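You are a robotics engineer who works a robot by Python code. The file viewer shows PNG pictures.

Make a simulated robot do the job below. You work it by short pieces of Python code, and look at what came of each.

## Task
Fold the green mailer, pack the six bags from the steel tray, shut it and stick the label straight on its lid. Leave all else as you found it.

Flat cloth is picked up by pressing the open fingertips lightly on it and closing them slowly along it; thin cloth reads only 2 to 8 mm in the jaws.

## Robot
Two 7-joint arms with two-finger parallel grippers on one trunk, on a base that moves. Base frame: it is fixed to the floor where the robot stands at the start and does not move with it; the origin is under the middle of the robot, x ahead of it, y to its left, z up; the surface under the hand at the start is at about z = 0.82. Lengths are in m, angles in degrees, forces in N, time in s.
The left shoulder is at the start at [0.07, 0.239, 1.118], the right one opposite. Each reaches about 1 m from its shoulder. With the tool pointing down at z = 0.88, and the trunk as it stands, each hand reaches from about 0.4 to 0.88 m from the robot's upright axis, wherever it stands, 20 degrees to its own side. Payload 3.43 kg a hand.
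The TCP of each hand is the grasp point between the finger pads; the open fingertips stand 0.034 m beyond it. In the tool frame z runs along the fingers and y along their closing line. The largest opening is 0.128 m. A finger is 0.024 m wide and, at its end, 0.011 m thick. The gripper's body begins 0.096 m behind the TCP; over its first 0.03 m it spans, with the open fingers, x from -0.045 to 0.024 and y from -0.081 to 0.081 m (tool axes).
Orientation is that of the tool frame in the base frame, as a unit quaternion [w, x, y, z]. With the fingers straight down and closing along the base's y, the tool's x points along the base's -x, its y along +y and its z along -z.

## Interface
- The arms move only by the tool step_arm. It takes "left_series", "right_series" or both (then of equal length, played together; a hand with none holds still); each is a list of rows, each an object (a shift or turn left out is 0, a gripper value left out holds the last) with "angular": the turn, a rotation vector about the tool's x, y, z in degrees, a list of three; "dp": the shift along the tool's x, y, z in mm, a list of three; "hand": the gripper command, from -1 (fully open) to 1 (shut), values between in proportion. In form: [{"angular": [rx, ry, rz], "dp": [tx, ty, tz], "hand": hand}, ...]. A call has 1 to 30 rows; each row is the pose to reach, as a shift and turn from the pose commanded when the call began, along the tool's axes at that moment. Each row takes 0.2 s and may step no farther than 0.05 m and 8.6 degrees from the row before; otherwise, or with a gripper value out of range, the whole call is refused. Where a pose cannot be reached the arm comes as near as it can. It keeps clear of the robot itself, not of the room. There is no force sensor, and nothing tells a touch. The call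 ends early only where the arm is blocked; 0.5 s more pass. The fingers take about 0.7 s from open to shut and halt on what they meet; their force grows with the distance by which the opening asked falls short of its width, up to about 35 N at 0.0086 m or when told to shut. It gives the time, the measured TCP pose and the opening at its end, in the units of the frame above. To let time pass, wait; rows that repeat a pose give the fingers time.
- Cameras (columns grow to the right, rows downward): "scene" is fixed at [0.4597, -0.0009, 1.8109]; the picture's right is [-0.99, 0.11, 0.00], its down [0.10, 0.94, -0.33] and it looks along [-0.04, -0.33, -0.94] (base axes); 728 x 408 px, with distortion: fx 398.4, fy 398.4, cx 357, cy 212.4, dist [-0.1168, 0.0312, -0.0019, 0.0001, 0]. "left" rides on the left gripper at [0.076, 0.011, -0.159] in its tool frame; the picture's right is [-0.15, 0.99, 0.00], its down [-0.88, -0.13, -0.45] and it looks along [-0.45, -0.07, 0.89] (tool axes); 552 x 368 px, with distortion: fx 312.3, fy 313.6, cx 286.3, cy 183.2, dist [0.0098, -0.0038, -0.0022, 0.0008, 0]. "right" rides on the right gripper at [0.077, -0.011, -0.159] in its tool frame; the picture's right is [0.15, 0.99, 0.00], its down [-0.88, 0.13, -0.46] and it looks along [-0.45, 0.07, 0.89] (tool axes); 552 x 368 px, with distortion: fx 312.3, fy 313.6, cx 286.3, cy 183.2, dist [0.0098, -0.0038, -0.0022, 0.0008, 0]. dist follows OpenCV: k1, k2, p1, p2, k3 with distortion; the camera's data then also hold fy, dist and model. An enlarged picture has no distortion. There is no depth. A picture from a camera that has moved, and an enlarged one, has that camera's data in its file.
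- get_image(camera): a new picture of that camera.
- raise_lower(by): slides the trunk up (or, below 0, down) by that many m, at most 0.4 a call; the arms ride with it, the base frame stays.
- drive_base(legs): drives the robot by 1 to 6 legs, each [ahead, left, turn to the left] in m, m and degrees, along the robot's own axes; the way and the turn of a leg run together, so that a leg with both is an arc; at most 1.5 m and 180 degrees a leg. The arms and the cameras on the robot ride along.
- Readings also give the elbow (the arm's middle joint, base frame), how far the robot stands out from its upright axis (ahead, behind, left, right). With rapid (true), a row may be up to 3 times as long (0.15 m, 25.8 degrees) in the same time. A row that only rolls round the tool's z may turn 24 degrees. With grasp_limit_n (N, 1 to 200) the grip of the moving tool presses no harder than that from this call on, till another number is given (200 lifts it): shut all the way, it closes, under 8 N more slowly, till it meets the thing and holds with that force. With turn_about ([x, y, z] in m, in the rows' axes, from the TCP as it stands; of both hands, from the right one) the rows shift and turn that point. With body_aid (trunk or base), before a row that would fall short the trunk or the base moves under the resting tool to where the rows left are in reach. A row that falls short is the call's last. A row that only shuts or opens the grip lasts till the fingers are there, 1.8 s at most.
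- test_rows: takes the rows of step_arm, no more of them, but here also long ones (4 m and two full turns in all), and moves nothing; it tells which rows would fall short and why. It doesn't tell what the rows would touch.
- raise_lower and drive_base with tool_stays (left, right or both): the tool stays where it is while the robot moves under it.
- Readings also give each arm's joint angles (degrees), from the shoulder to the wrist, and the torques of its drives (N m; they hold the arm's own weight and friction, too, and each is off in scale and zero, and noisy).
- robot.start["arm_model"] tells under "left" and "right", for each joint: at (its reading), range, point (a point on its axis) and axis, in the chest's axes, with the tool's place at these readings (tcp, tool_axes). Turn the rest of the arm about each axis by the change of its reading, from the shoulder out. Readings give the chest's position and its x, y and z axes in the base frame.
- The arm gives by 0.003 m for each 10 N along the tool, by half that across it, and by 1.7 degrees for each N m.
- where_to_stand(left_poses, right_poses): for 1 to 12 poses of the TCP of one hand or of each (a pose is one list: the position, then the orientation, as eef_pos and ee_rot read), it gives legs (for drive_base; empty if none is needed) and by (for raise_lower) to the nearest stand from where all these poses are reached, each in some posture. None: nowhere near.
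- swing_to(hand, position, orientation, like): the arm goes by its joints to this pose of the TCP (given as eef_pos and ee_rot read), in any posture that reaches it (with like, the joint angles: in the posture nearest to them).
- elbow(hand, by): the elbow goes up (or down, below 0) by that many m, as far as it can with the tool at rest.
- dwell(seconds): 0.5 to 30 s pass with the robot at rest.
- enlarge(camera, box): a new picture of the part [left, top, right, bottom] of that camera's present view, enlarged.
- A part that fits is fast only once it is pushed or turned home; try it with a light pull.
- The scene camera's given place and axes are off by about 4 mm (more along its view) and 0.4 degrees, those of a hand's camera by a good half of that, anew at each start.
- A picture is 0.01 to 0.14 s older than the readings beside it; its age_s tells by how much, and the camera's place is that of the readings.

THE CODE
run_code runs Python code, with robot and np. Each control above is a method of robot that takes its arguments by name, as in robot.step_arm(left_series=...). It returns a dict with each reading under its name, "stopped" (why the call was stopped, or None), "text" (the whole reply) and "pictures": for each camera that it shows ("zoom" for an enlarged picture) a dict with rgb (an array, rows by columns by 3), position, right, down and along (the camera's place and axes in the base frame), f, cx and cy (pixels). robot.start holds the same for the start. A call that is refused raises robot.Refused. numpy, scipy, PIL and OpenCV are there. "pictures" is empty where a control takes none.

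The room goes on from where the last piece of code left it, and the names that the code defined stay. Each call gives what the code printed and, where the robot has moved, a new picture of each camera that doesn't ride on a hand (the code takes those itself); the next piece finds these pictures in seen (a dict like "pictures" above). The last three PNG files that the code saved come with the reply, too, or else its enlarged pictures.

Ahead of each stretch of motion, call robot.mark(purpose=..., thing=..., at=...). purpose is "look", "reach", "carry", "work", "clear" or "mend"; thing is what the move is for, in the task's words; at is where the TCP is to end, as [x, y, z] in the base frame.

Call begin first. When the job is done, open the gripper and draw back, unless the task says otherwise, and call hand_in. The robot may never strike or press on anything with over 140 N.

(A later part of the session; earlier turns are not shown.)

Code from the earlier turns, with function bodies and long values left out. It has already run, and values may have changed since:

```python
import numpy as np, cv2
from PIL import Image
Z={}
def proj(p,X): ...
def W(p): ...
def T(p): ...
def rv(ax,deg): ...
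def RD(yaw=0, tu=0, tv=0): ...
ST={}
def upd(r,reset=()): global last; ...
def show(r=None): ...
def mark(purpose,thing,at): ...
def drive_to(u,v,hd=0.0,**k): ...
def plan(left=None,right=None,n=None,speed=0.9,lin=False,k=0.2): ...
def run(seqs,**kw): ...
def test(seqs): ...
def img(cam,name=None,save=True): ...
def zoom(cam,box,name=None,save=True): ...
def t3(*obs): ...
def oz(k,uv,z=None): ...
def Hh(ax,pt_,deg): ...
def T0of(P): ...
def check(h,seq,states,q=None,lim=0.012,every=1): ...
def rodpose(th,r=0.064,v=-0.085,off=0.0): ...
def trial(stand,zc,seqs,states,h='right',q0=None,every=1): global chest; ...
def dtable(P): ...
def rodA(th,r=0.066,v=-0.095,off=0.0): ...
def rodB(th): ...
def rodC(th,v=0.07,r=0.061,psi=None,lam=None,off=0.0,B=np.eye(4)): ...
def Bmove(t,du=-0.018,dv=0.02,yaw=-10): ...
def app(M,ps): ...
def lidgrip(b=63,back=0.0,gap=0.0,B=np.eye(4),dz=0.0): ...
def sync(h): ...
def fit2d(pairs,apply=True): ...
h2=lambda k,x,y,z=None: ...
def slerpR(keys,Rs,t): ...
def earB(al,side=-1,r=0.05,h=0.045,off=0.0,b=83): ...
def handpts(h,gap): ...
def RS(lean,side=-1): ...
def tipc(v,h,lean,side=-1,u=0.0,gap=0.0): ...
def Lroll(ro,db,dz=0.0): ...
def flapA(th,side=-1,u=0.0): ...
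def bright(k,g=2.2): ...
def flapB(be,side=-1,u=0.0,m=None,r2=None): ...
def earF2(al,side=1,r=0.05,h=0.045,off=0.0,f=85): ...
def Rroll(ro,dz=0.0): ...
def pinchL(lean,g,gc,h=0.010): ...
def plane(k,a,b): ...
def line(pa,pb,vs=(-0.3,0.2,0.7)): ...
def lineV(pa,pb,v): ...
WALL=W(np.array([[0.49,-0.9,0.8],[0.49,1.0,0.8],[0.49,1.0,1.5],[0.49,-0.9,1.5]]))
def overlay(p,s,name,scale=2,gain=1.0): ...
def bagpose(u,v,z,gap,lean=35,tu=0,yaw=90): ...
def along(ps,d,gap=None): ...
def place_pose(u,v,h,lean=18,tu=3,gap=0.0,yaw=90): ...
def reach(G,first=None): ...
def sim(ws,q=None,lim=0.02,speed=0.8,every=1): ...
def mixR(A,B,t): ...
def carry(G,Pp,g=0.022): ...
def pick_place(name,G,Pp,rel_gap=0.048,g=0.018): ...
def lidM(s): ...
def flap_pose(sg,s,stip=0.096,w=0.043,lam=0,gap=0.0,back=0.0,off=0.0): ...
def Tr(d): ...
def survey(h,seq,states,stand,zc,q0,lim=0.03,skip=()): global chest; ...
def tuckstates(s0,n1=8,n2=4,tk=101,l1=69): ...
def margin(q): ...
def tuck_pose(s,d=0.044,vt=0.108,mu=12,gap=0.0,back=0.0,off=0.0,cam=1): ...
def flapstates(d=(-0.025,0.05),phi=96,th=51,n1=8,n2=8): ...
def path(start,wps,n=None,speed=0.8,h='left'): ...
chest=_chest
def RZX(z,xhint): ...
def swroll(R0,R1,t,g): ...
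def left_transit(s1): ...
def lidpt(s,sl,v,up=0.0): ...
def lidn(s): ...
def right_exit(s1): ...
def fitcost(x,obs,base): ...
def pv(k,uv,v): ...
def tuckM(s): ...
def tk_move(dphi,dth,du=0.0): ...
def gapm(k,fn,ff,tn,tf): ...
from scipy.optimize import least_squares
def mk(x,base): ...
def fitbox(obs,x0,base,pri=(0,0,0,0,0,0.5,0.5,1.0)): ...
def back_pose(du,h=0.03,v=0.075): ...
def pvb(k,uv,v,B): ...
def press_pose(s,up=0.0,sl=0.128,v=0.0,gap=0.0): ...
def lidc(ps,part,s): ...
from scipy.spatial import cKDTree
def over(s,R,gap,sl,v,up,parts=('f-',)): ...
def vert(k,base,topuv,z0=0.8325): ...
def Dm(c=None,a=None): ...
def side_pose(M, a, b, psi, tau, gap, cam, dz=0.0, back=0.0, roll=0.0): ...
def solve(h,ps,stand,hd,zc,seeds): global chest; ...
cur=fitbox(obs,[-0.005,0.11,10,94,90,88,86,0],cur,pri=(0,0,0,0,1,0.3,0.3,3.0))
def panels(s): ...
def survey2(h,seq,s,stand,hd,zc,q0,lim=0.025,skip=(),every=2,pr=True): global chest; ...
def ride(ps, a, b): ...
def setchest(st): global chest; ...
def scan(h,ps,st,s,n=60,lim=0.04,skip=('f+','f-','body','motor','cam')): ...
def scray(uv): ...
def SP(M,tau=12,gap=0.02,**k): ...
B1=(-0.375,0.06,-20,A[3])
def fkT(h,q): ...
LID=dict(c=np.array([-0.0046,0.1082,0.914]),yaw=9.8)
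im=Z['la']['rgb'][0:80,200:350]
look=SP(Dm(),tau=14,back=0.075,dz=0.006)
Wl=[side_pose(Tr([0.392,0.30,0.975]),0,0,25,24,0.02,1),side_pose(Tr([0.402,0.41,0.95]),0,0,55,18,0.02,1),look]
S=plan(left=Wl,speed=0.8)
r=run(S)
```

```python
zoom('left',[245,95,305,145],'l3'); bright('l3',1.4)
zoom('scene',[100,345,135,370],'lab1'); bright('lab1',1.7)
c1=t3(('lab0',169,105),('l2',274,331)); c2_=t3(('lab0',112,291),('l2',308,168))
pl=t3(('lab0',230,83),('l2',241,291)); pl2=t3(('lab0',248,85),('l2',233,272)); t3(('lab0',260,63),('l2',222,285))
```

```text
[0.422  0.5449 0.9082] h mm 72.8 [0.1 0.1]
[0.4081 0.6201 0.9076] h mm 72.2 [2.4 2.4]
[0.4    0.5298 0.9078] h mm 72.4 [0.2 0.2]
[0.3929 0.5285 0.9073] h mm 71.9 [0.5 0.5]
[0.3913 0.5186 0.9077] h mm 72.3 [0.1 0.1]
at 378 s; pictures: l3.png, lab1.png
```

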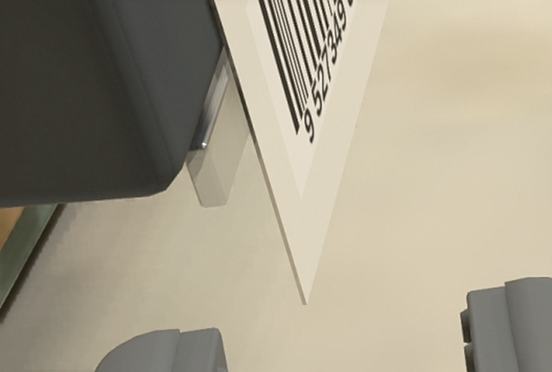

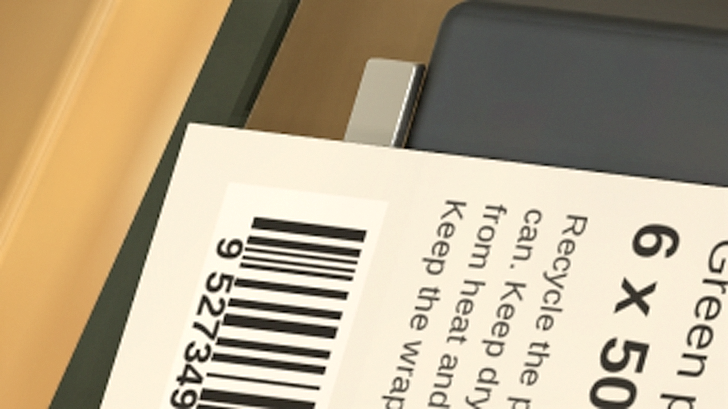

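```python
LC=np.array([0.3602,0.5737,0.9082]); PSI=73
DISP=[(Dm()@np.c_[np.array(p),np.ones(4)].T).T[:,:3] for p in ([(-.0835,-.059,0),(.0225,-.059,0),(.0225,.059,0),(-.0835,.059,0)],[(-.0835,-.059,0),(.0225,-.059,0),(.0225,-.059,-.074),(-.0835,-.059,-.074)],[(.0225,-.059,0),(.0225,.059,0),(.0225,.059,-.074),(.0225,-.059,-.074)],[(.0225,-.0494,0),(.0327,-.0494,0),(.0327,.0494,0),(.0225,.0494,0)])]
WALL=W(T(WALL)-[0.007,0,0])
def SP(M,tau=12,gap=0.02,a=0.0595,b=-0.016,**k): return side_pose(M,a,b,PSI,tau,gap,1,**k)
pk=SP(Dm(),dz=-0.0022)
S=plan(left=[SP(Dm(),dz=-0.002,back=0.04),pk],speed=0.4); check('left',S['left'],cur,lim=0.025); test(S)
r=run(S); show()
img('left','l1'); bright('l1',1.5)
zoom('left',[225,85,345,205],'l2'); bright('l2',1.5)
zoom('scene',[85,330,165,400],'lab1'); bright('lab1',1.7)
```

```text
l 0 [0.402 0.473 0.932] [  52   38  -86   53   13 -103   39] f-/DISP0:16 f-/DISP1:16 f-/DISP2:16 f-/DISP3:25 body/TRAY:22
l 1 [0.409 0.487 0.924] [  52   36  -86   44   13 -100   39] f+/DISP0:22 f+/DISP1:22 f+/DISP2:22 f+/DISP3:20 f-/DISP0:10 f-/DISP1:10 f-/DISP2:10 f-/DISP3:10 body/TRAY:13
l 2 [0.413 0.503 0.919] [ 52  34 -86  38  13 -97  38] f+/DISP0:21 f+/DISP1:22 f+/DISP2:21 f+/DISP3:16 f-/DISP0:12 f-/DISP1:11 f-/DISP2:11 f-/DISP3:6 body/TRAY:7 motor/WALL:24 arm2/WALL:31
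l 3 [0.416 0.52  0.915] [ 51  34 -86  35  13 -93  38] f+/DISP0:20 f+/DISP1:20 f+/DISP2:20 f+/DISP3:15 f-/DISP0:10 f-/DISP1:10 f-/DISP2:10 f-/DISP3:7 body/TRAY:5 body/table:23 motor/WALL:21 arm2/WALL:29
l 4 [0.417 0.534 0.913] [ 51  34 -86  33  13 -91  38] f+/DISP0:20 f+/DISP1:21 f+/DISP2:20 f+/DISP3:15 f-/DISP0:9 f-/DISP1:9 f-/DISP2:9 f-/DISP3:5 body/TRAY:6 body/table:21 motor/WALL:20 arm2/WALL:28
5 rows: every row is in reach
left T [0.4162 0.5326 0.9124] err mm [-0.5 -1.4 -0.7] rot err [0.1 0.3 0. ] gap 0.0201 q [50.7, 34.7, -84.4, 34.4, 12.0, -92.1, 37.5] tau [18.68, 13.3, 4.33, -2.72, -0.62, -1.08, 0.22] elb [0.11 0.37 1.16]
right T [ 0.0242 -0.2603  1.0796] err mm [ 0.4 -0.3 -0.4] rot err [0.1 0.1 0. ] gap 0.0 q [104.0, 40.3, -123.5, 129.5, -106.9, 56.5, -87.3] tau [22.33, -1.26, 3.8, 1.66, -0.4, -0.36, -0.19] elb [-0.17 -0.54  1.46]
t 379.3 stopped None base [0.0922, -0.2099, -41.0] chest [-0.376  0.06   1.396]
at 379 s; pictures: scene, l1.png, l2.png, lab1.png
```

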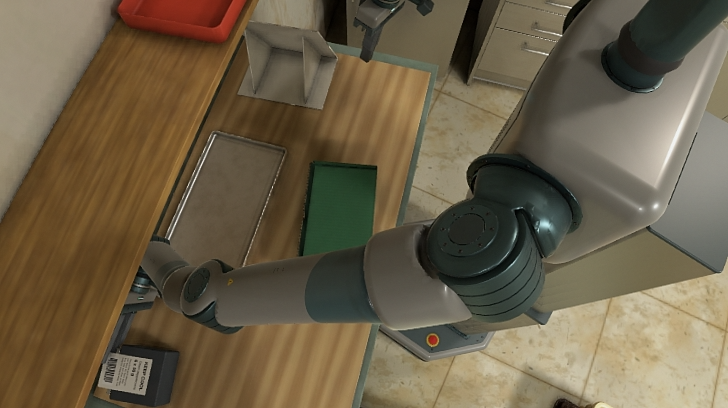

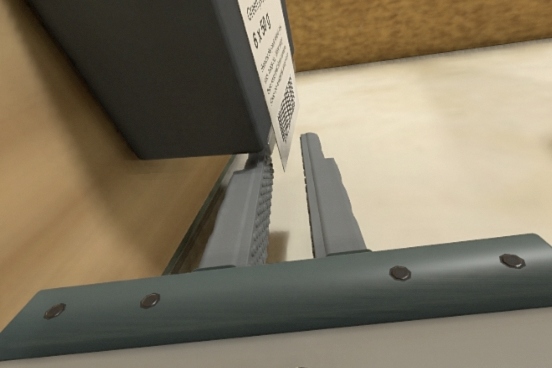

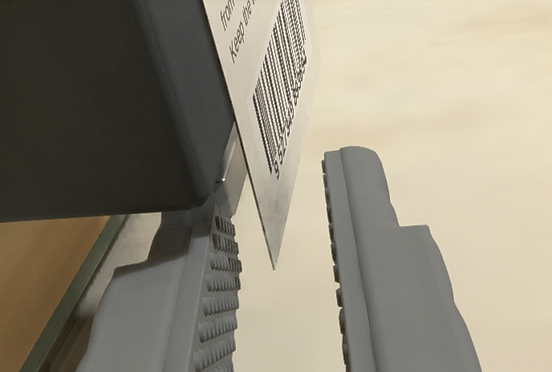

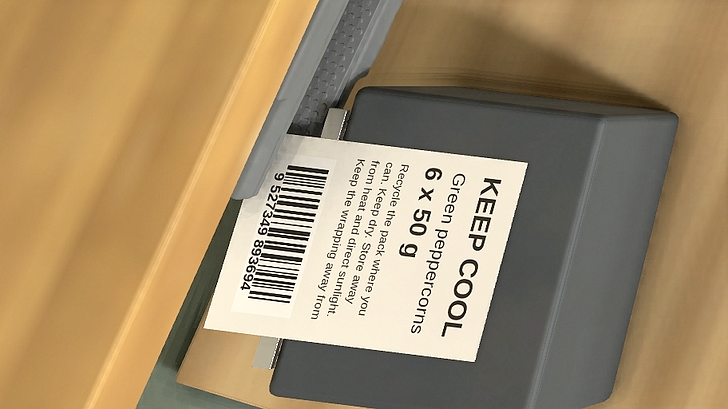

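```python
r=run({'left':[(pk[0],pk[1],0.0)]}); show()
zoom('left',[215,0,355,205],'l2'); bright('l2',1.5)
img('left','l1'); bright('l1',1.5)
zoom('scene',[85,330,165,400],'lab1'); bright('lab1',1.7)
```

```text
left T [0.4154 0.5327 0.9125] err mm [-1.3 -1.3 -0.6] rot err [0.5 0.4 0.2] gap 0.0001 q [50.8, 34.6, -84.4, 34.1, 11.9, -92.2, 37.4] tau [18.31, 10.69, 4.34, -2.49, 0.0, -0.44, 0.28] elb [0.11 0.37 1.16]
right T [ 0.024  -0.2605  1.0795] err mm [ 0.2 -0.5 -0.5] rot err [0.1 0.1 0. ] gap 0.0 q [103.9, 40.2, -123.5, 129.4, -106.9, 56.5, -87.3] tau [22.08, -1.51, 3.77, 1.2, -0.28, -0.37, -0.26] elb [-0.17 -0.54  1.46]
t 379.9 stopped None base [0.0922, -0.2099, -41.0] chest [-0.376  0.06   1.396]
at 380 s; pictures: scene, l2.png, l1.png, lab1.png
```

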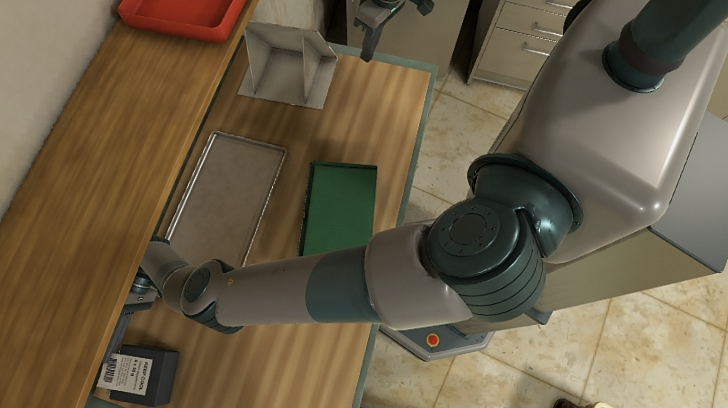

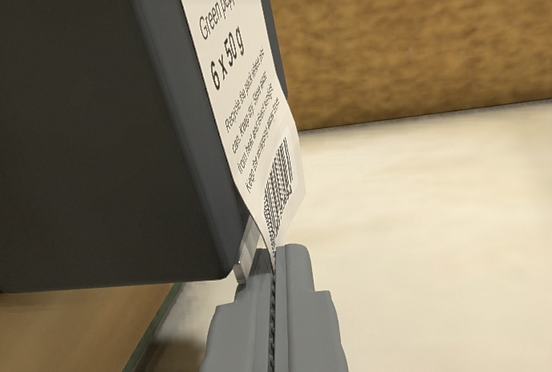

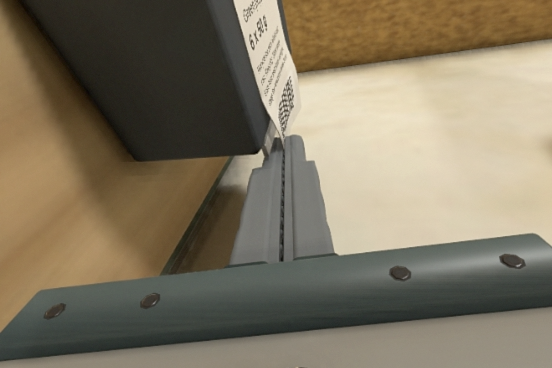

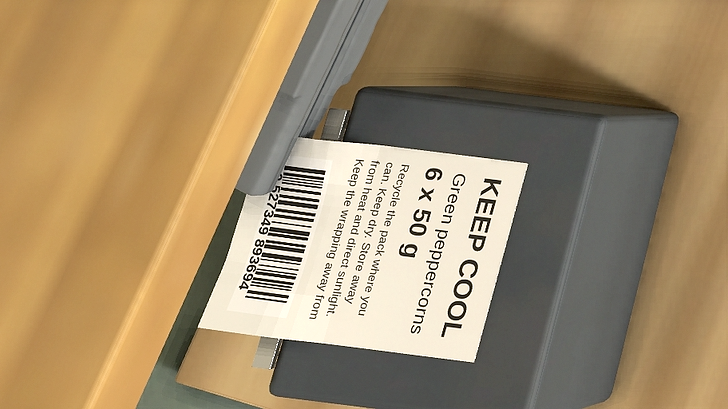

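```python
ua=Dm()[:3,0]
def peel(h): return (pk[0]-ua*h*0.30+[0,0,h],pk[1],0.0)
SL=[peel(h) for h in (0.004,0.011,0.02,0.028,0.033)]
check('left',SL+[peel(0.06),peel(0.085)],cur,lim=0.03,every=2)
mark('work','label, peeled off its dispenser',peel(0.085)[0])
r=run({'left':SL}); show()
img('left','l1'); bright('l1',1.5)
zoom('scene',[85,330,185,408],'lab1'); bright('lab1',1.7)
```

```text
l 0 [0.415 0.534 0.917] [ 51  35 -84  35  12 -93  37] f+/DISP0:15 f+/DISP1:15 f+/DISP2:15 f+/DISP3:9 f-/DISP0:9 f-/DISP1:8 f-/DISP2:8 f-/DISP3:2 body/TRAY:10 body/table:25 motor/WALL:21 arm2/WALL:29
l 2 [0.411 0.533 0.933] [ 51  39 -84  43  12 -97  38] f+/DISP0:26 f+/DISP1:28 f+/DISP2:26 f+/DISP3:20 f-/DISP0:12 f-/DISP1:13 f-/DISP2:12 f-/DISP3:8 body/TRAY:25 motor/WALL:26 arm2/WALL:34
l 4 [0.407 0.532 0.946] [  52   41  -84   48   12 -100   37] f-/DISP0:22 f-/DISP1:24 f-/DISP2:22 f-/DISP3:21 motor/WALL:30 arm2/WALL:37
l 6 [0.391 0.53  0.998] [  54   48  -84   64   13 -109   37] arm6/SHELF:24
left T [0.4066 0.5317 0.9442] err mm [-0.3 -0.8 -1.9] rot err [0.2 0.3 0. ] gap 0.0001 q [52.5, 41.3, -86.2, 48.8, 14.0, -100.0, 38.3] tau [19.13, 13.49, 5.49, -2.96, -0.52, -1.1, 0.2] elb [0.11 0.41 1.19]
right T [ 0.0242 -0.26    1.0797] err mm [ 0.4  0.  -0.3] rot err [-0.   0.1  0. ] gap 0.0 q [103.9, 40.2, -123.5, 129.4, -106.9, 56.5, -87.3] tau [22.37, -1.46, 3.65, 1.4, -0.4, -0.35, -0.21] elb [-0.17 -0.54  1.46]
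t 381.6 stopped None base [0.0922, -0.2099, -41.0] chest [-0.376  0.061  1.396]
at 382 s; pictures: scene, l1.png, lab1.png
```

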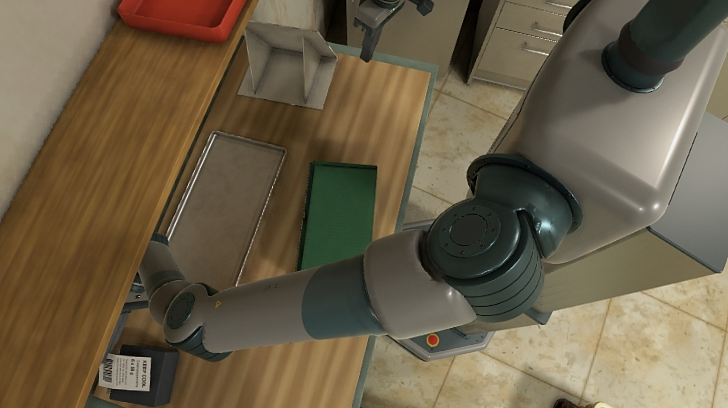

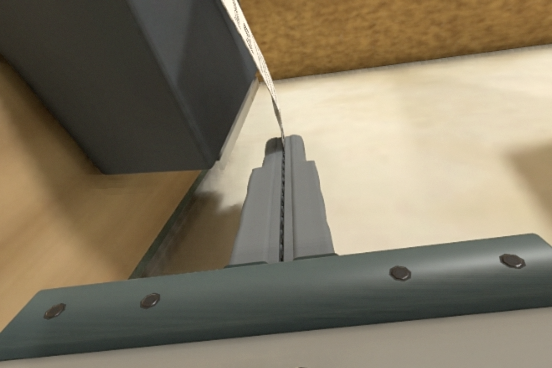

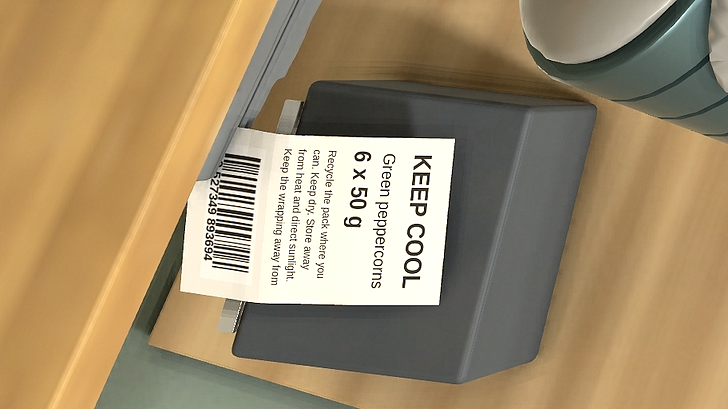

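```python
for z in (0.908,0.92,0.935):
    L=np.array([oz('lab1',uv,z) for uv in [(454,139),(439,305),(264,303),(181,293),(283,134),(238,127)]]); print(z,np.round(L[:,:2],4).tolist(),np.linalg.norm(L[0]-L[1]).round(4))
zoom('left',[190,0,330,160],'l2'); bright('l2',1.5)
zoom('scene',[95,345,165,400],'lab2'); bright('lab2',2.2)
```

```text
0.908 [[0.3157, 0.5255], [0.2922, 0.5922], [0.3693, 0.6115], [0.4077, 0.6173], [0.3939, 0.5437], [0.4157, 0.5462]] 0.0708
0.92 [[0.31, 0.5236], [0.2867, 0.5895], [0.3629, 0.6085], [0.4008, 0.6142], [0.3871, 0.5416], [0.4086, 0.5441]] 0.0698
0.935 [[0.3028, 0.5213], [0.28, 0.5861], [0.3548, 0.6048], [0.392, 0.6104], [0.3787, 0.539], [0.3998, 0.5415]] 0.0686
at 382 s; pictures: l2.png, lab2.png
```

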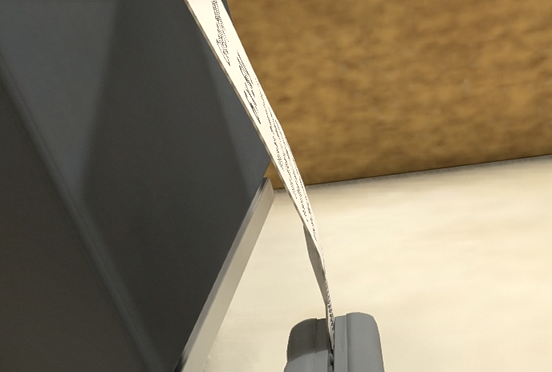

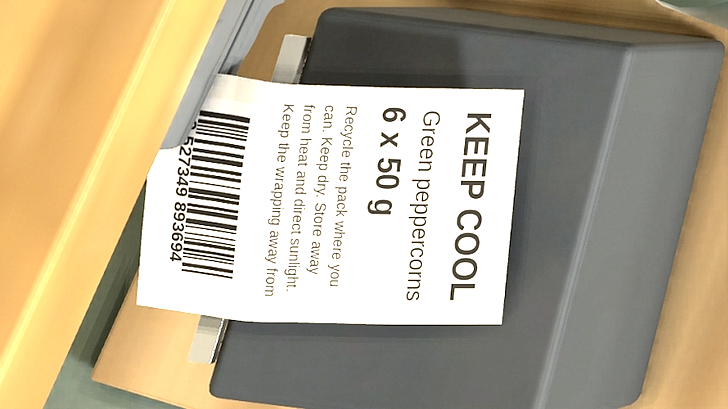

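```python
cur=dict(cur,B=Tr([-0.001,0.1088,0])@Hh([0,0,1],[0,0,0],9.8),b=88.5,lid=92.8,f=86.5)
LM=Dm(LID['c'],LID['yaw']-90); B1=(chest()[0][0],chest()[0][1],np.degrees(np.arctan2(chest()[1][1,0],chest()[1][0,0])),chest()[0][2]); B2=(-0.60,0.06,-11,B1[3])
prelay=SP(LM,dz=0.085,gap=0.0); pd=ride(prelay,B2,B1); print(B1,np.round(pd[0],3))
Wl=[(ST['left'][0]+[-0.012,-0.008,0.03],pk[1],0.0),side_pose(Tr([0.385,0.47,0.985]),0,0,60,14,0.0,1),side_pose(Tr([0.33,0.28,1.0]),0,0,22,14,0.0,1),pd]
S=plan(left=Wl,speed=0.8); q=check('left',S['left'],cur,lim=0.035,every=2); test(S)
Q=survey2('left',path(prelay,[SP(LM,dz=0.02,gap=0.0)]),cur,B2[:2],B2[2],B2[3],q,every=1)
pr=ride((*ST['right'],0.0),B1,B2); RS_=rv([0,0,1],9.8)@RD(0,-12,-12)
Q=survey2('right',path(pr,[(np.array([-0.03,0.06,1.06]),RS_,0.0),(np.array([-0.01,0.16,0.95]),RS_,0.0)],h='right'),cur,B2[:2],B2[2],B2[3],last['right_joint angles'],every=3)
```

```text
(np.float64(-0.3758979446557835), np.float64(0.060847297106735414), np.float64(-20.25072607895009), np.float64(1.3962)) [ 0.172 -0.038  1.006]
l 0 [0.401 0.53  0.962] [  53   44  -86   54   14 -103   38] arm5/SHELF:37 arm2/WALL:43
l 2 [0.386 0.507 0.984] [  54   49  -87   70   12 -108   39] arm6/SHELF:34
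l 4 [0.372 0.452 0.992] [  54   52  -90   86    7 -110   39] arm6/SHELF:43
l 6 [0.352 0.396 0.999] [  54   54  -95   99    1 -111   38] 
l 8 [0.327 0.336 1.005] [  55   54  -99  109   -7 -111   36] 
l 10 [0.301 0.273 1.008] [  55   52 -104  116  -14 -109   33] 
l 12 [0.275 0.207 1.008] [  56   47 -107  119  -20 -110   30] 
l 14 [0.246 0.139 1.008] [  56   42 -110  121  -24 -111   27] 
l 16 [0.217 0.068 1.008] [  56   35 -113  121  -27 -110   24] 
l 18 [ 0.188 -0.     1.007] [  56   28 -115  120  -29 -109   21] body/f:34 body/oR:34 body/iR:33
l 20 [ 0.172 -0.038  1.006] [  57   25 -115  119  -29 -107   20] body/lid:35 body/efR:34 body/dR:35 body/oR:32 body/iR:32
21 rows: every row is in reach
  0 [-0.043  0.051  0.974] [  54   24 -116  114  -31 -105   22] 
  1 [-0.043  0.051  0.941] [  52   23 -117  109  -32 -103   25] f+/lid:20 f-/b:15 f-/lid:10
  0 [-0.143 -0.175  1.08 ] [ 103   38 -123  127 -106   56  -88] 
  3 [-0.085 -0.073  1.076] [ 100   23 -118  116 -102   53  -93] 
  6 [-0.041  0.023  1.066] [  97   11 -115  103  -98   51 -102] 
  9 [-0.018  0.106  1.028] [  91    1 -115   90  -97   50 -106] 
  12 [-0.01  0.16  0.95] [  83   -8 -117   77  -99   47 -108] f+/lid:2 f-/lid:0
at 382 s; pictures: scene
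```

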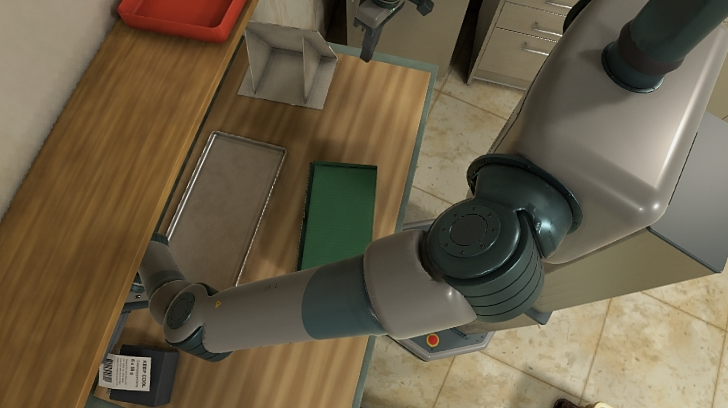

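```python
B2=(-0.625,0.055,-11,B1[3]); prelay=SP(LM,dz=0.09,gap=0.0); pd=ride(prelay,B2,B1); Wl[-1]=pd
S=plan(left=Wl,speed=0.8)
mark('carry','label onto the mailer lid',SP(LM,dz=0.02)[0])
r=run(S); show()
if not r['stopped']:
    r=drive_to(B2[0],B2[1],hd=B2[2]); show()
img('left','l1'); bright('l1',1.4)
zoom('scene',[280,150,400,300],'sc4'); bright('sc4',1.4)
img('right','r1'); bright('r1',1.4)
```

```text
left T [ 0.2001 -0.0412  1.009 ] err mm [ 2.4 -4.6 -2.1] rot err [ 0.1  0.4 -0. ] gap 0.0001 q [58.3, 26.5, -113.7, 117.5, -27.6, -103.2, 19.9] tau [16.11, 5.05, 5.62, 2.87, -0.71, -0.73, 0.28] elb [0.13 0.3  1.18]
right T [ 0.0232 -0.2606  1.08  ] err mm [-0.5 -0.5  0. ] rot err [0.1 0.1 0. ] gap 0.0 q [103.9, 40.2, -123.5, 129.4, -106.9, 56.5, -87.3] tau [22.68, -1.26, 3.84, 1.31, -0.38, -0.34, -0.23] elb [-0.17 -0.55  1.46]
t 387.2 stopped None base [0.0922, -0.2099, -41.0] chest [-0.377  0.059  1.396]
left T [-0.0242  0.0453  1.0099] err mm [0. 0. 0.] rot err [0. 0. 0.] gap 0.0001 q [58.1, 26.5, -113.8, 117.4, -28.1, -103.2, 20.1] tau [16.33, 4.59, 6.42, 3.25, -0.76, -0.81, 0.19] elb [-0.15  0.37  1.18]
right T [-0.1634 -0.202   1.0789] err mm [0. 0. 0.] rot err [0. 0. 0.] gap 0.0 q [103.9, 40.2, -123.5, 129.3, -106.9, 56.5, -87.3] tau [22.89, -0.97, 3.84, 1.6, -0.44, -0.27, -0.21] elb [-0.31 -0.51  1.46]
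t 389.7 stopped None base [-0.1318, -0.1334, -32.2] chest [-0.609  0.051  1.397]
at 390 s; pictures: scene, l1.png, sc4.png, r1.png
```

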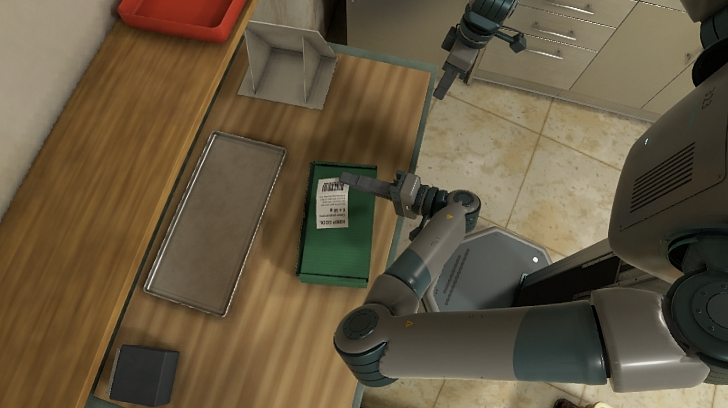

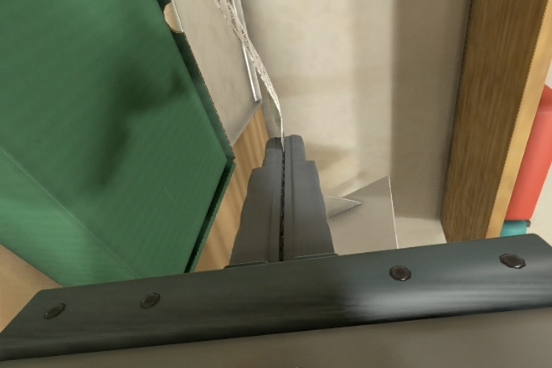

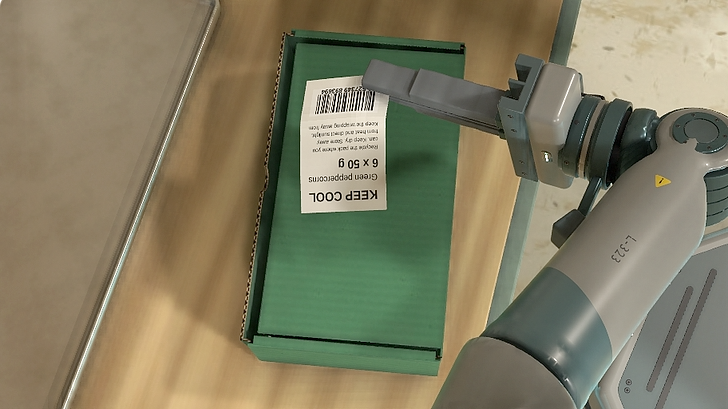

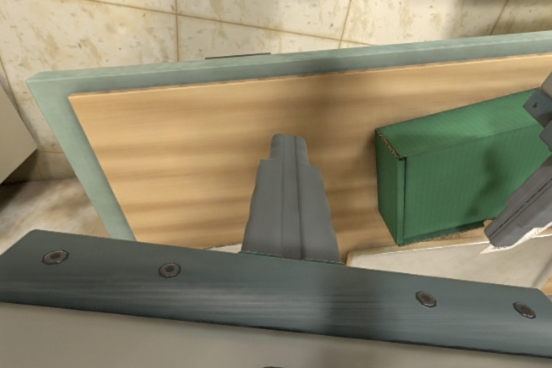

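```python
zoom('scene',[300,165,370,240],'sc5'); bright('sc5',1.4)
zoom('left',[180,0,320,160],'l2'); bright('l2',1.5)
zoom('right',[450,190,552,270],'r2'); bright('r2',1.4)
```

```text
at 390 s; pictures: sc5.png, l2.png, r2.png
```

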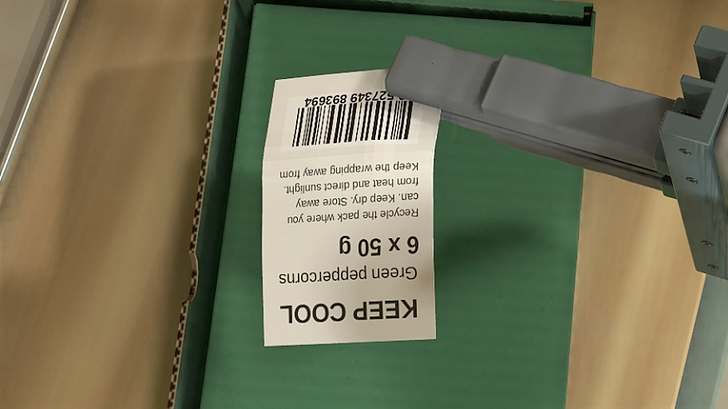

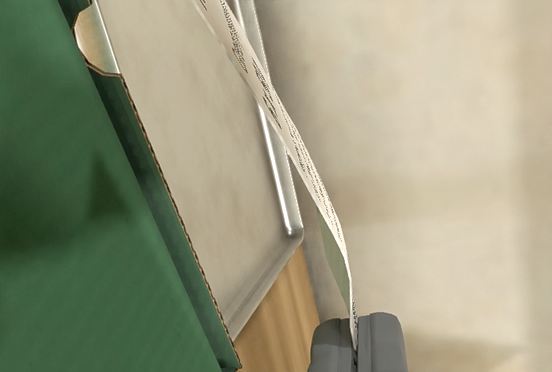

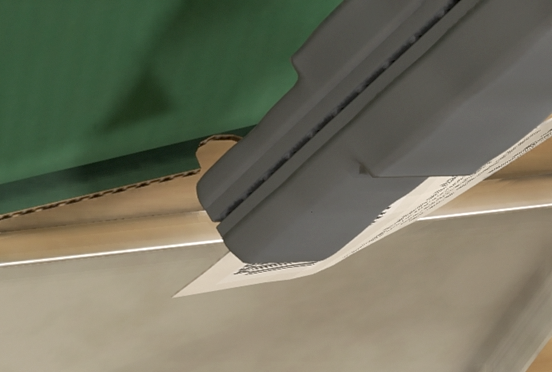

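```python
LL,LWd=0.1135,0.0755
def label_pts(x,ps,n=4):
    # x: tips a,b, psi, tilt about a, tilt about b, z offset, then bends (down +)
    G=side_pose(np.eye(4),x[0],x[1],x[2],0,0.0,1); Mg=np.eye(4); Mg[:3,:3]=G[1]; Mg[:3,3]=G[0]
    Mh=np.eye(4); Mh[:3,:3]=ps[1]; Mh[:3,3]=ps[0]
    piv=[0.05,-0.027,0]; M=Mh@np.linalg.inv(Mg)@Tr([0,0,x[5]])@Hh([1,0,0],piv,x[3])@Hh([0,1,0],piv,x[4]); M0=M.copy(); out=[]
    for i in range(n+1):
        a=LL/2-LL*i/n
        out.append([(M@[a,-LWd/2,0,1])[:3],(M@[a,LWd/2,0,1])[:3]])
        if 0<i<n: M=M@Hh([0,-1,0],[a,0,0],x[5+i])
    return np.array(out),M0
def fitlabel(obs,x0,ps,pri):
    def res(x):
        P,_=label_pts(x,ps); r=[]
        for k,i,j,uv in obs:
            X=W(P[i,j][None]); d=((X-Z[k]['position'])@Z[k]['along'])[0]; r+=list((proj(Z[k],X)[0]-uv)*d/Z[k]['f']*1000)
        return np.r_[r,(x-x0)*pri]
    o=least_squares(res,x0,x_scale=[.001,.001,1,1,1,.001,1,1,1]); print(np.round(o.x,4),np.round(o.fun[:-9],1)); return o.x
obs=[('sc5',0,1,(274,79)),('sc5',1,1,(263,162)),('sc5',1,0,(435,150)),('sc5',4,1,(265,346)),('sc5',4,0,(437,339)),('r2',0,1,(174,297)),('r2',1,1,(316,274)),('l2',1,0,(346,250))]
x0=np.array([0.0595,-0.016,73,0,0,0,15,5,2.0]); XL=fitlabel(obs,x0,ST['left_m'],np.array([300,300,0.1,0.3,0.3,1000,0.02,0.1,0.2]))
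P,M0=label_pts(XL,ST['left_m']); print(np.round(P,4)); print('b axis',M0[:3,1],np.degrees(np.arctan2(M0[1,1],M0[0,1])))
def ovl(k,P,name,g=1.4,sc=2):
    o=cv2.resize(np.clip(Z[k]['rgb']*g,0,255).astype(np.uint8),None,fx=sc,fy=sc,interpolation=cv2.INTER_CUBIC)
    for i in range(len(P)-1):
        uv=(proj(Z[k],W(np.array([P[i,0],P[i,1],P[i+1,1],P[i+1,0]])))+0.5)*sc-0.5; cv2.polylines(o,[np.round(uv*8).astype(np.int32)],True,(255,0,255),1,cv2.LINE_AA,3)
    Image.fromarray(o).save(name)
ovl('sc5',P,'ov.png',sc=1.5); ovl('l2',P,'ov2.png',sc=1.5); ovl('r2',P,'ov3.png',sc=1.5)
```

```text
[ 0.0651 -0.0178 76.2394 -9.3524 -0.7205 -0.0002 -5.6334 42.0109  7.8321] [ 0.2  4.5 -0.3 -4.3 -1.6 -1.2  0.8 -1.  -0.7  2.5  6.1 -0.6 -4.3  1.  -0.2  3.2]
[[[-0.011   0.047   1.0088]
  [ 0.0588  0.056   0.9816]]

 [[-0.0143  0.0752  1.0098]
  [ 0.0556  0.0841  0.9826]]

 [[-0.0164  0.1033  1.0134]
  [ 0.0534  0.1122  0.9862]]

 [[-0.0251  0.1258  0.9985]
  [ 0.0447  0.1348  0.9713]]

 [[-0.0346  0.1459  0.9808]
  [ 0.0353  0.1548  0.9536]]]
b axis [ 0.9253  0.1185 -0.3603] 7.29583573342209
at 390 s; pictures: ov.png, ov2.png, ov3.png
```

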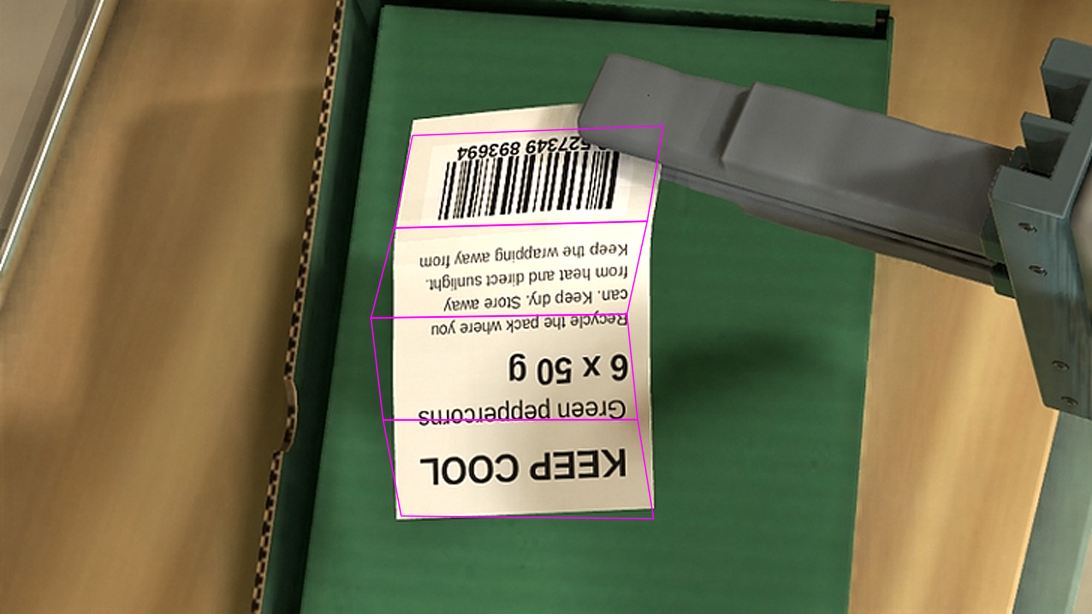

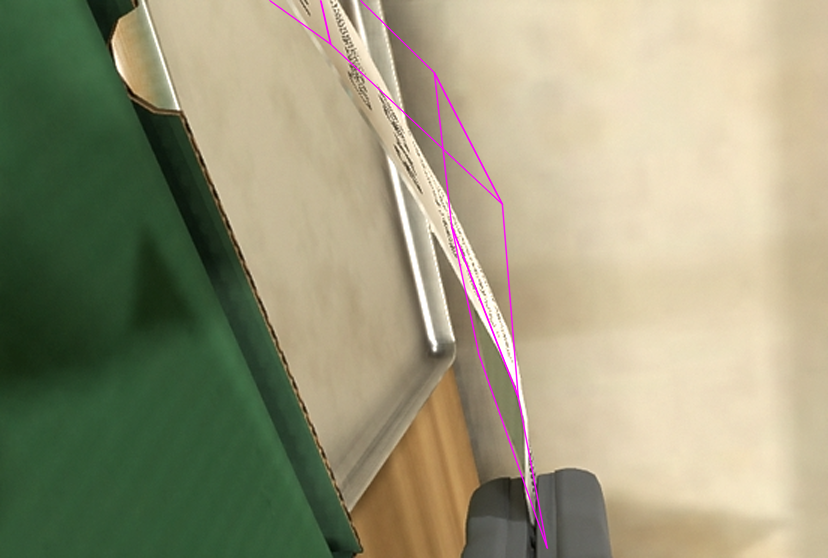

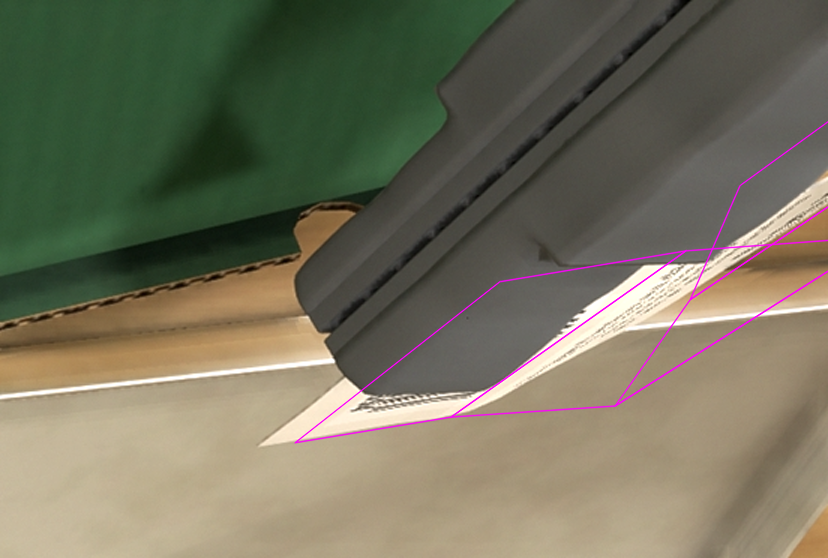

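```python
a0=t3(('sc5',274,79),('r2',174,297)); a1=t3(('sc5',263,162),('r2',316,274),('l2',316,205)); b1=t3(('sc5',435,150),('l2',346,250))
t3(('sc5',263,162),('l2',316,205)); t3(('sc5',263,162),('r2',316,274))
print('strip',np.linalg.norm(a1-a0),'b',(a1-b1),np.linalg.norm(a1-b1))
p,R=ST['left_m']; print('tips',p+R[:,2]*0.034,'in tool',[np.round(R.T@(x-p),4) for x in (a0,a1,b1)])
Image.fromarray(np.clip(cv2.resize(Z['sc5']['rgb'][40:380,220:480],None,fx=3,fy=3,interpolation=cv2.INTER_CUBIC)*1.5-40,0,255).astype(np.uint8)).save('crop.png')
```

```text
[0.0606 0.0509 0.9803] h mm 144.9 [0.2 0.2]
[0.0498 0.0805 0.9858] h mm 150.4 [ 9.5  2.7 11. ]
[-0.0161  0.078   1.0115] h mm 176.1 [1.2 1.2]
[0.0527 0.0781 0.9824] h mm 147.0 [10. 10.]
[0.0543 0.0883 0.9827] h mm 147.3 [0.4 0.4]
strip 0.032022509845286054 b [ 0.0658  0.0026 -0.0257] 0.07072115987505342
tips [0.0088 0.0411 1.0028] in tool [array([ 0.0163, -0.0115,  0.0878]), array([ 0.0443, -0.009 ,  0.0724]), array([0.0334, 0.0024, 0.0035])]
at 390 s; pictures: crop.png
```

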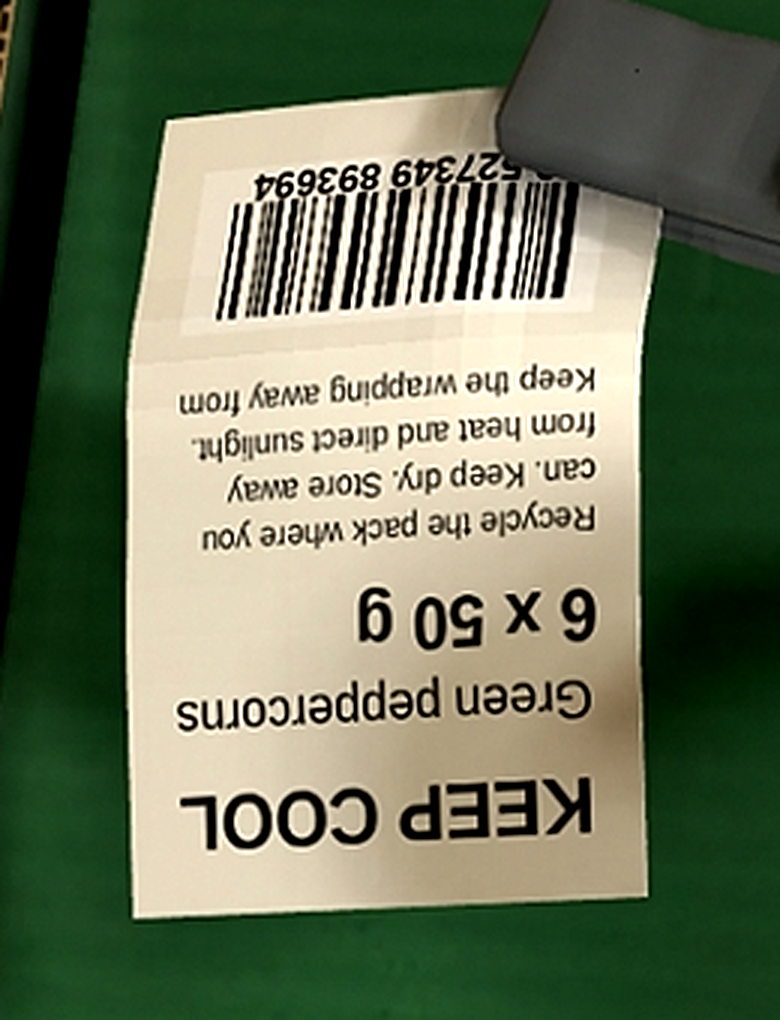

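```python
lay1=SP(LM,tau=1,dz=0.07,gap=0.0)
RV=rv([0,0,1],9.8)@RD(0,-5,-30); viewR=(np.array([0.0,-0.075,1.05]),RV,0.0)
S=plan(left=[lay1],right=[viewR],speed=0.6); check('left',S['left'],cur,lim=0.02,every=2); check('right',S['right'],cur,lim=0.03,every=3); test(S)
def hh(a,b):
    PL=np.vstack([a[0]+v@a[1].T for v in handpts('left',a[2]).values()]); PR=np.vstack([b[0]+v@b[1].T for v in handpts('right',b[2]).values()]); return cKDTree(PL).query(PR)[0].min()
print('hand-hand',min(hh(a,b) for a,b in zip(S['left'],S['right'])))
```

```text
l 0 [-0.025  0.046  1.008] [  58   26 -114  117  -29 -103   20] 
l 2 [-0.03   0.047  1.002] [  57   26 -116  115  -32 -104   21] 
l 4 [-0.035  0.049  0.996] [  55   25 -117  113  -36 -105   22] 
l 6 [-0.04   0.05   0.989] [  54   24 -118  111  -39 -107   24] 
l 8 [-0.044  0.051  0.985] [  53   24 -119  109  -42 -108   24] 
r 0 [-0.153 -0.194  1.077] [ 103   40 -123  127 -105   54  -91] 
r 3 [-0.092 -0.146  1.066] [  99   34 -120  113  -91   46 -112] 
r 6 [-0.031 -0.099  1.055] [  91   29 -112   96  -75   46 -137] 
r 8 [ 0.    -0.075  1.05 ] [  87   25 -107   86  -67   49 -150] 
9 rows: every row is in reach
hand-hand 0.09051931301110903
at 390 s; pictures: scene
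```

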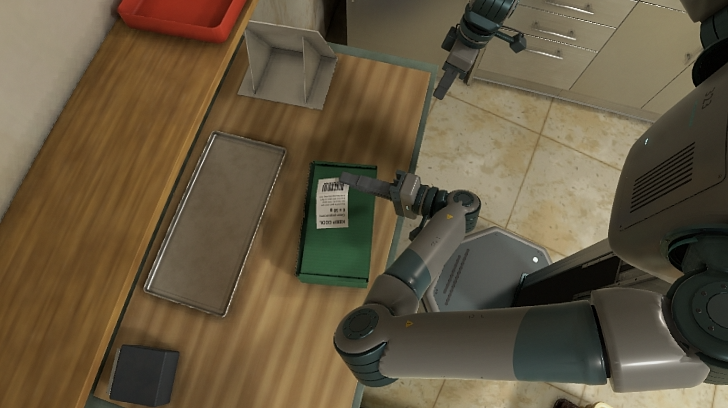

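```python
RV=RD(-12,-5,-30); viewR=(np.array([0.0,-0.07,1.05]),RV,0.0)
S=plan(left=[lay1],right=[viewR],speed=0.7)
r=run(S); show()
zoom('scene',[295,155,385,290],'sc5'); bright('sc5',1.4)
img('right','r1'); bright('r1',1.4)
img('left','l1'); bright('l1',1.4)
```

```text
left T [-0.0426  0.0525  0.9843] err mm [ 1.4  1.4 -0.3] rot err [ 0.1 -0.1 -0.1] gap 0.0001 q [46.0, 27.1, -109.0, 109.5, -48.6, -101.2, 17.7] tau [14.61, 4.29, 6.64, 3.62, -0.75, -0.72, 0.21] elb [-0.2   0.39  1.11]
right T [-0.0014 -0.0698  1.0501] err mm [-1.4  0.2  0.1] rot err [-0.  -0.1 -0. ] gap 0.0 q [87.8, 25.9, -108.5, 91.9, -75.5, 43.9, -120.8] tau [29.0, 0.36, 5.59, 0.92, -0.07, -0.77, -0.19] elb [-0.23 -0.43  1.37]
t 392.3 stopped None base [-0.1317, -0.1334, -32.2] chest [-0.609  0.052  1.396]
at 392 s; pictures: scene, sc5.png, r1.png, l1.png
```

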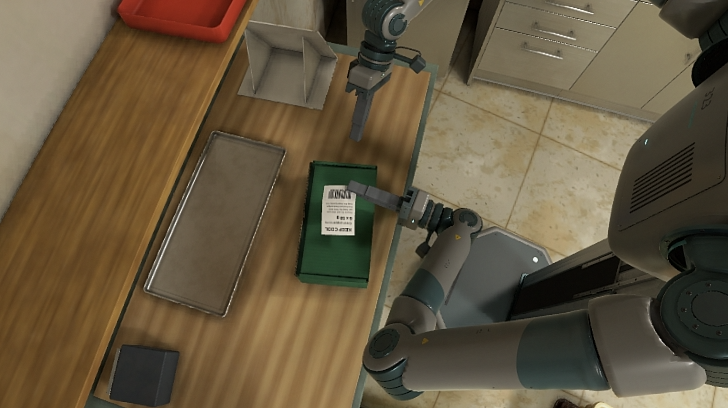

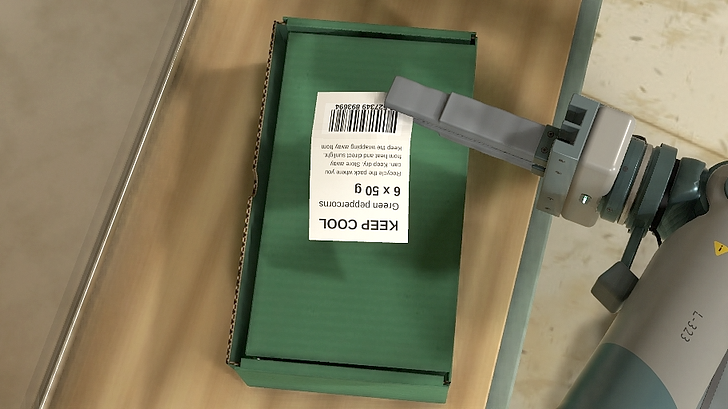

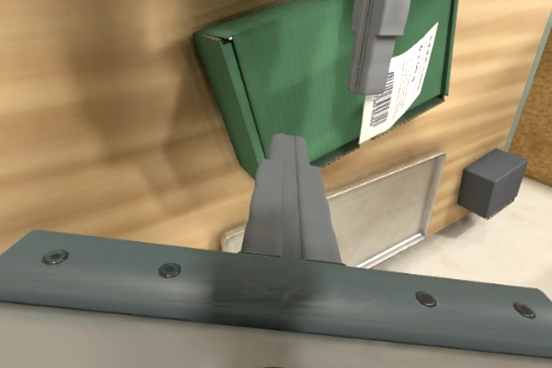

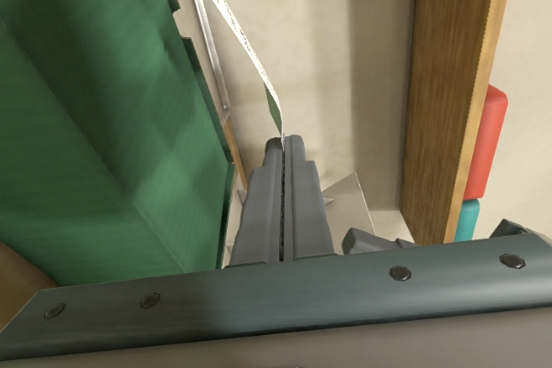

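```python
zoom('right',[335,10,465,150],'r2'); bright('r2',1.2)
zoom('scene',[305,175,375,245],'sc6'); bright('sc6',1.2)
```

```text
at 392 s; pictures: r2.png, sc6.png
```

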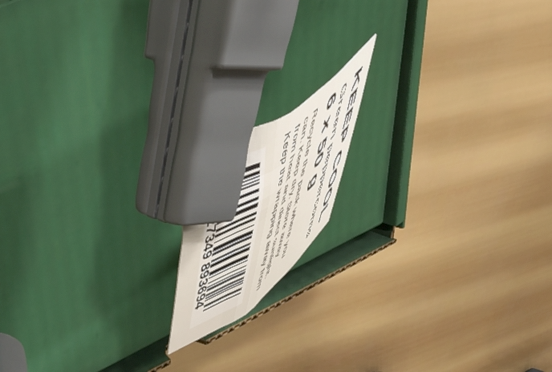

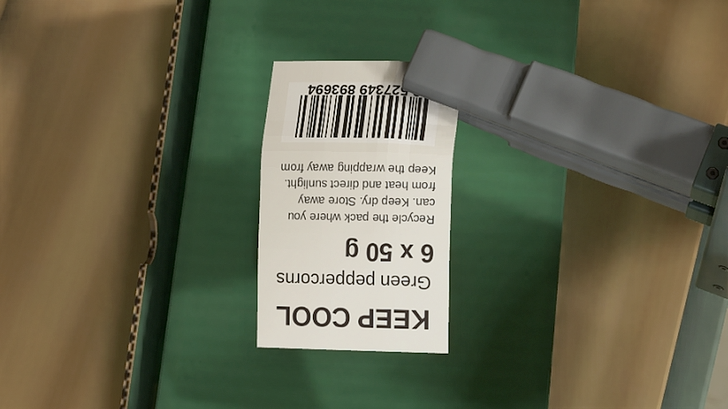

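```python
gf=t3(('sc6',274,61),('r2',167,355)); ff=t3(('sc6',256.5,347),('r2',329,220)); fn=t3(('sc6',448,353.5),('r2',376,33)); kf=t3(('sc6',262,150),('r2',246,316)); kn=t3(('sc6',453,152),('r2',268,124))
Bl=np.linalg.inv(Tr(LID['c'])@Hh([0,0,1],[0,0,0],LID['yaw'])); lb=lambda X:np.round((Bl@np.r_[X,1])[:3],4)
for n_,X in (('grip far',gf),('kink far',kf),('kink near',kn),('free far',ff),('free near',fn),('tips',ST['left_m'][0]+ST['left_m'][1][:,2]*0.034)): print(n_,lb(X))
e=ff-fn; print('free edge',np.linalg.norm(e),np.degrees(np.arctan2(e[1],e[0])),np.degrees(np.arcsin(e[2]/np.linalg.norm(e))))
for a,b in ((gf,ff),(kf,ff),(kn,fn)): e=b-a; print('long',np.linalg.norm(e).round(4),np.degrees(np.arctan2(e[1],e[0])).round(1),np.degrees(np.arcsin(e[2]/np.linalg.norm(e))).round(1))
print('lid now',[lb(oz('sc5',uv,z)) for uv,z in (((290,33),0.912),((245,356),0.912),((450,372),0.916),((475,43),0.916))])
```

```text
[0.0451 0.0577 0.971 ] h mm 135.6 [0. 0.]
[0.0223 0.1652 0.9477] h mm 112.3 [0.4 0.4]
[-0.0509  0.1533  0.9638] h mm 128.4 [0.3 0.3]
[0.0391 0.0951 0.9722] h mm 136.8 [0.1 0.1]
[-0.0334  0.0815  0.9841] h mm 148.7 [0.1 0.1]
grip far [ 0.0404 -0.0582  0.057 ]
kink far [ 0.0408 -0.0204  0.0582]
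kink near [-0.033  -0.0214  0.0701]
free far [0.0362 0.0516 0.0337]
free near [-0.0379  0.0523  0.0498]
tips [-0.0144 -0.0584  0.0698]
free edge 0.0757793130458539 9.219512993224253 -12.214733836457121
long 0.1123 102.0 -11.9
long 0.0761 103.5 -18.7
long 0.0766 103.6 -15.4
lid now [array([ 0.0762, -0.1337, -0.002 ]), array([ 0.0777,  0.1356, -0.002 ]), array([-0.0765,  0.1351,  0.002 ]), array([-0.0765, -0.1361,  0.002 ])]
at 392 s; pictures: none, as the robot has not moved
```

```python
sh=(Tr(LID['c'])@Hh([0,0,1],[0,0,0],LID['yaw']))[:3,:3]@np.array([-0.003,-0.0003,0])
def lay(h,tau=-3,gap=0.0,**k): ps=SP(LM,tau=tau,dz=h,gap=gap,**k); return (ps[0]+sh,ps[1],gap)
S=plan(left=[lay(0.045),lay(0.028)],speed=0.25); check('left',S['left']+[lay(0.019)],cur,lim=0.025,every=2); test(S)
mark('carry','label onto the mailer lid',S['left'][-1][0])
r=run(S); show()
zoom('right',[310,10,460,170],'r2'); bright('r2',1.2)
zoom('scene',[305,180,375,250],'sc6'); bright('sc6',1.2)
img('left','l1'); bright('l1',1.4)
```

```text
l 0 [-0.045  0.051  0.977] [  45   26 -109  107  -50 -101   19] 
l 2 [-0.047  0.05   0.958] [  44   25 -110  102  -53 -101   22] f-/b:25 f-/lid:25
l 4 [-0.047  0.05   0.94 ] [  43   24 -111   99  -53 -100   24] f+/b:24 f+/lid:24 f-/b:8 f-/lid:8 body/table:21
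l 5 [-0.047  0.05   0.931] [  42   24 -111   97  -54 -100   25] f+/b:15 f+/lid:15 f-/b:0 f-/lid:0 body/table:12
5 rows: every row is in reach
left T [-0.047   0.052   0.9411] err mm [-0.2  1.7  0.9] rot err [-0.   0.1 -0. ] gap 0.0001 q [39.8, 25.3, -106.8, 99.5, -56.1, -98.0, 22.1] tau [13.97, 5.07, 5.72, 4.02, -0.62, -0.7, 0.19] elb [-0.23  0.38  1.08]
right T [-0.0013 -0.0694  1.0501] err mm [-1.3  0.6  0.1] rot err [-0.  -0.1 -0. ] gap 0.0 q [87.7, 25.9, -108.5, 91.8, -75.5, 43.9, -120.9] tau [28.7, 1.16, 5.76, 1.04, 0.0, -0.7, -0.22] elb [-0.23 -0.43  1.37]
t 394.1 stopped None base [-0.1317, -0.1334, -32.2] chest [-0.609  0.052  1.396]
at 394 s; pictures: scene, r2.png, sc6.png, l1.png
```

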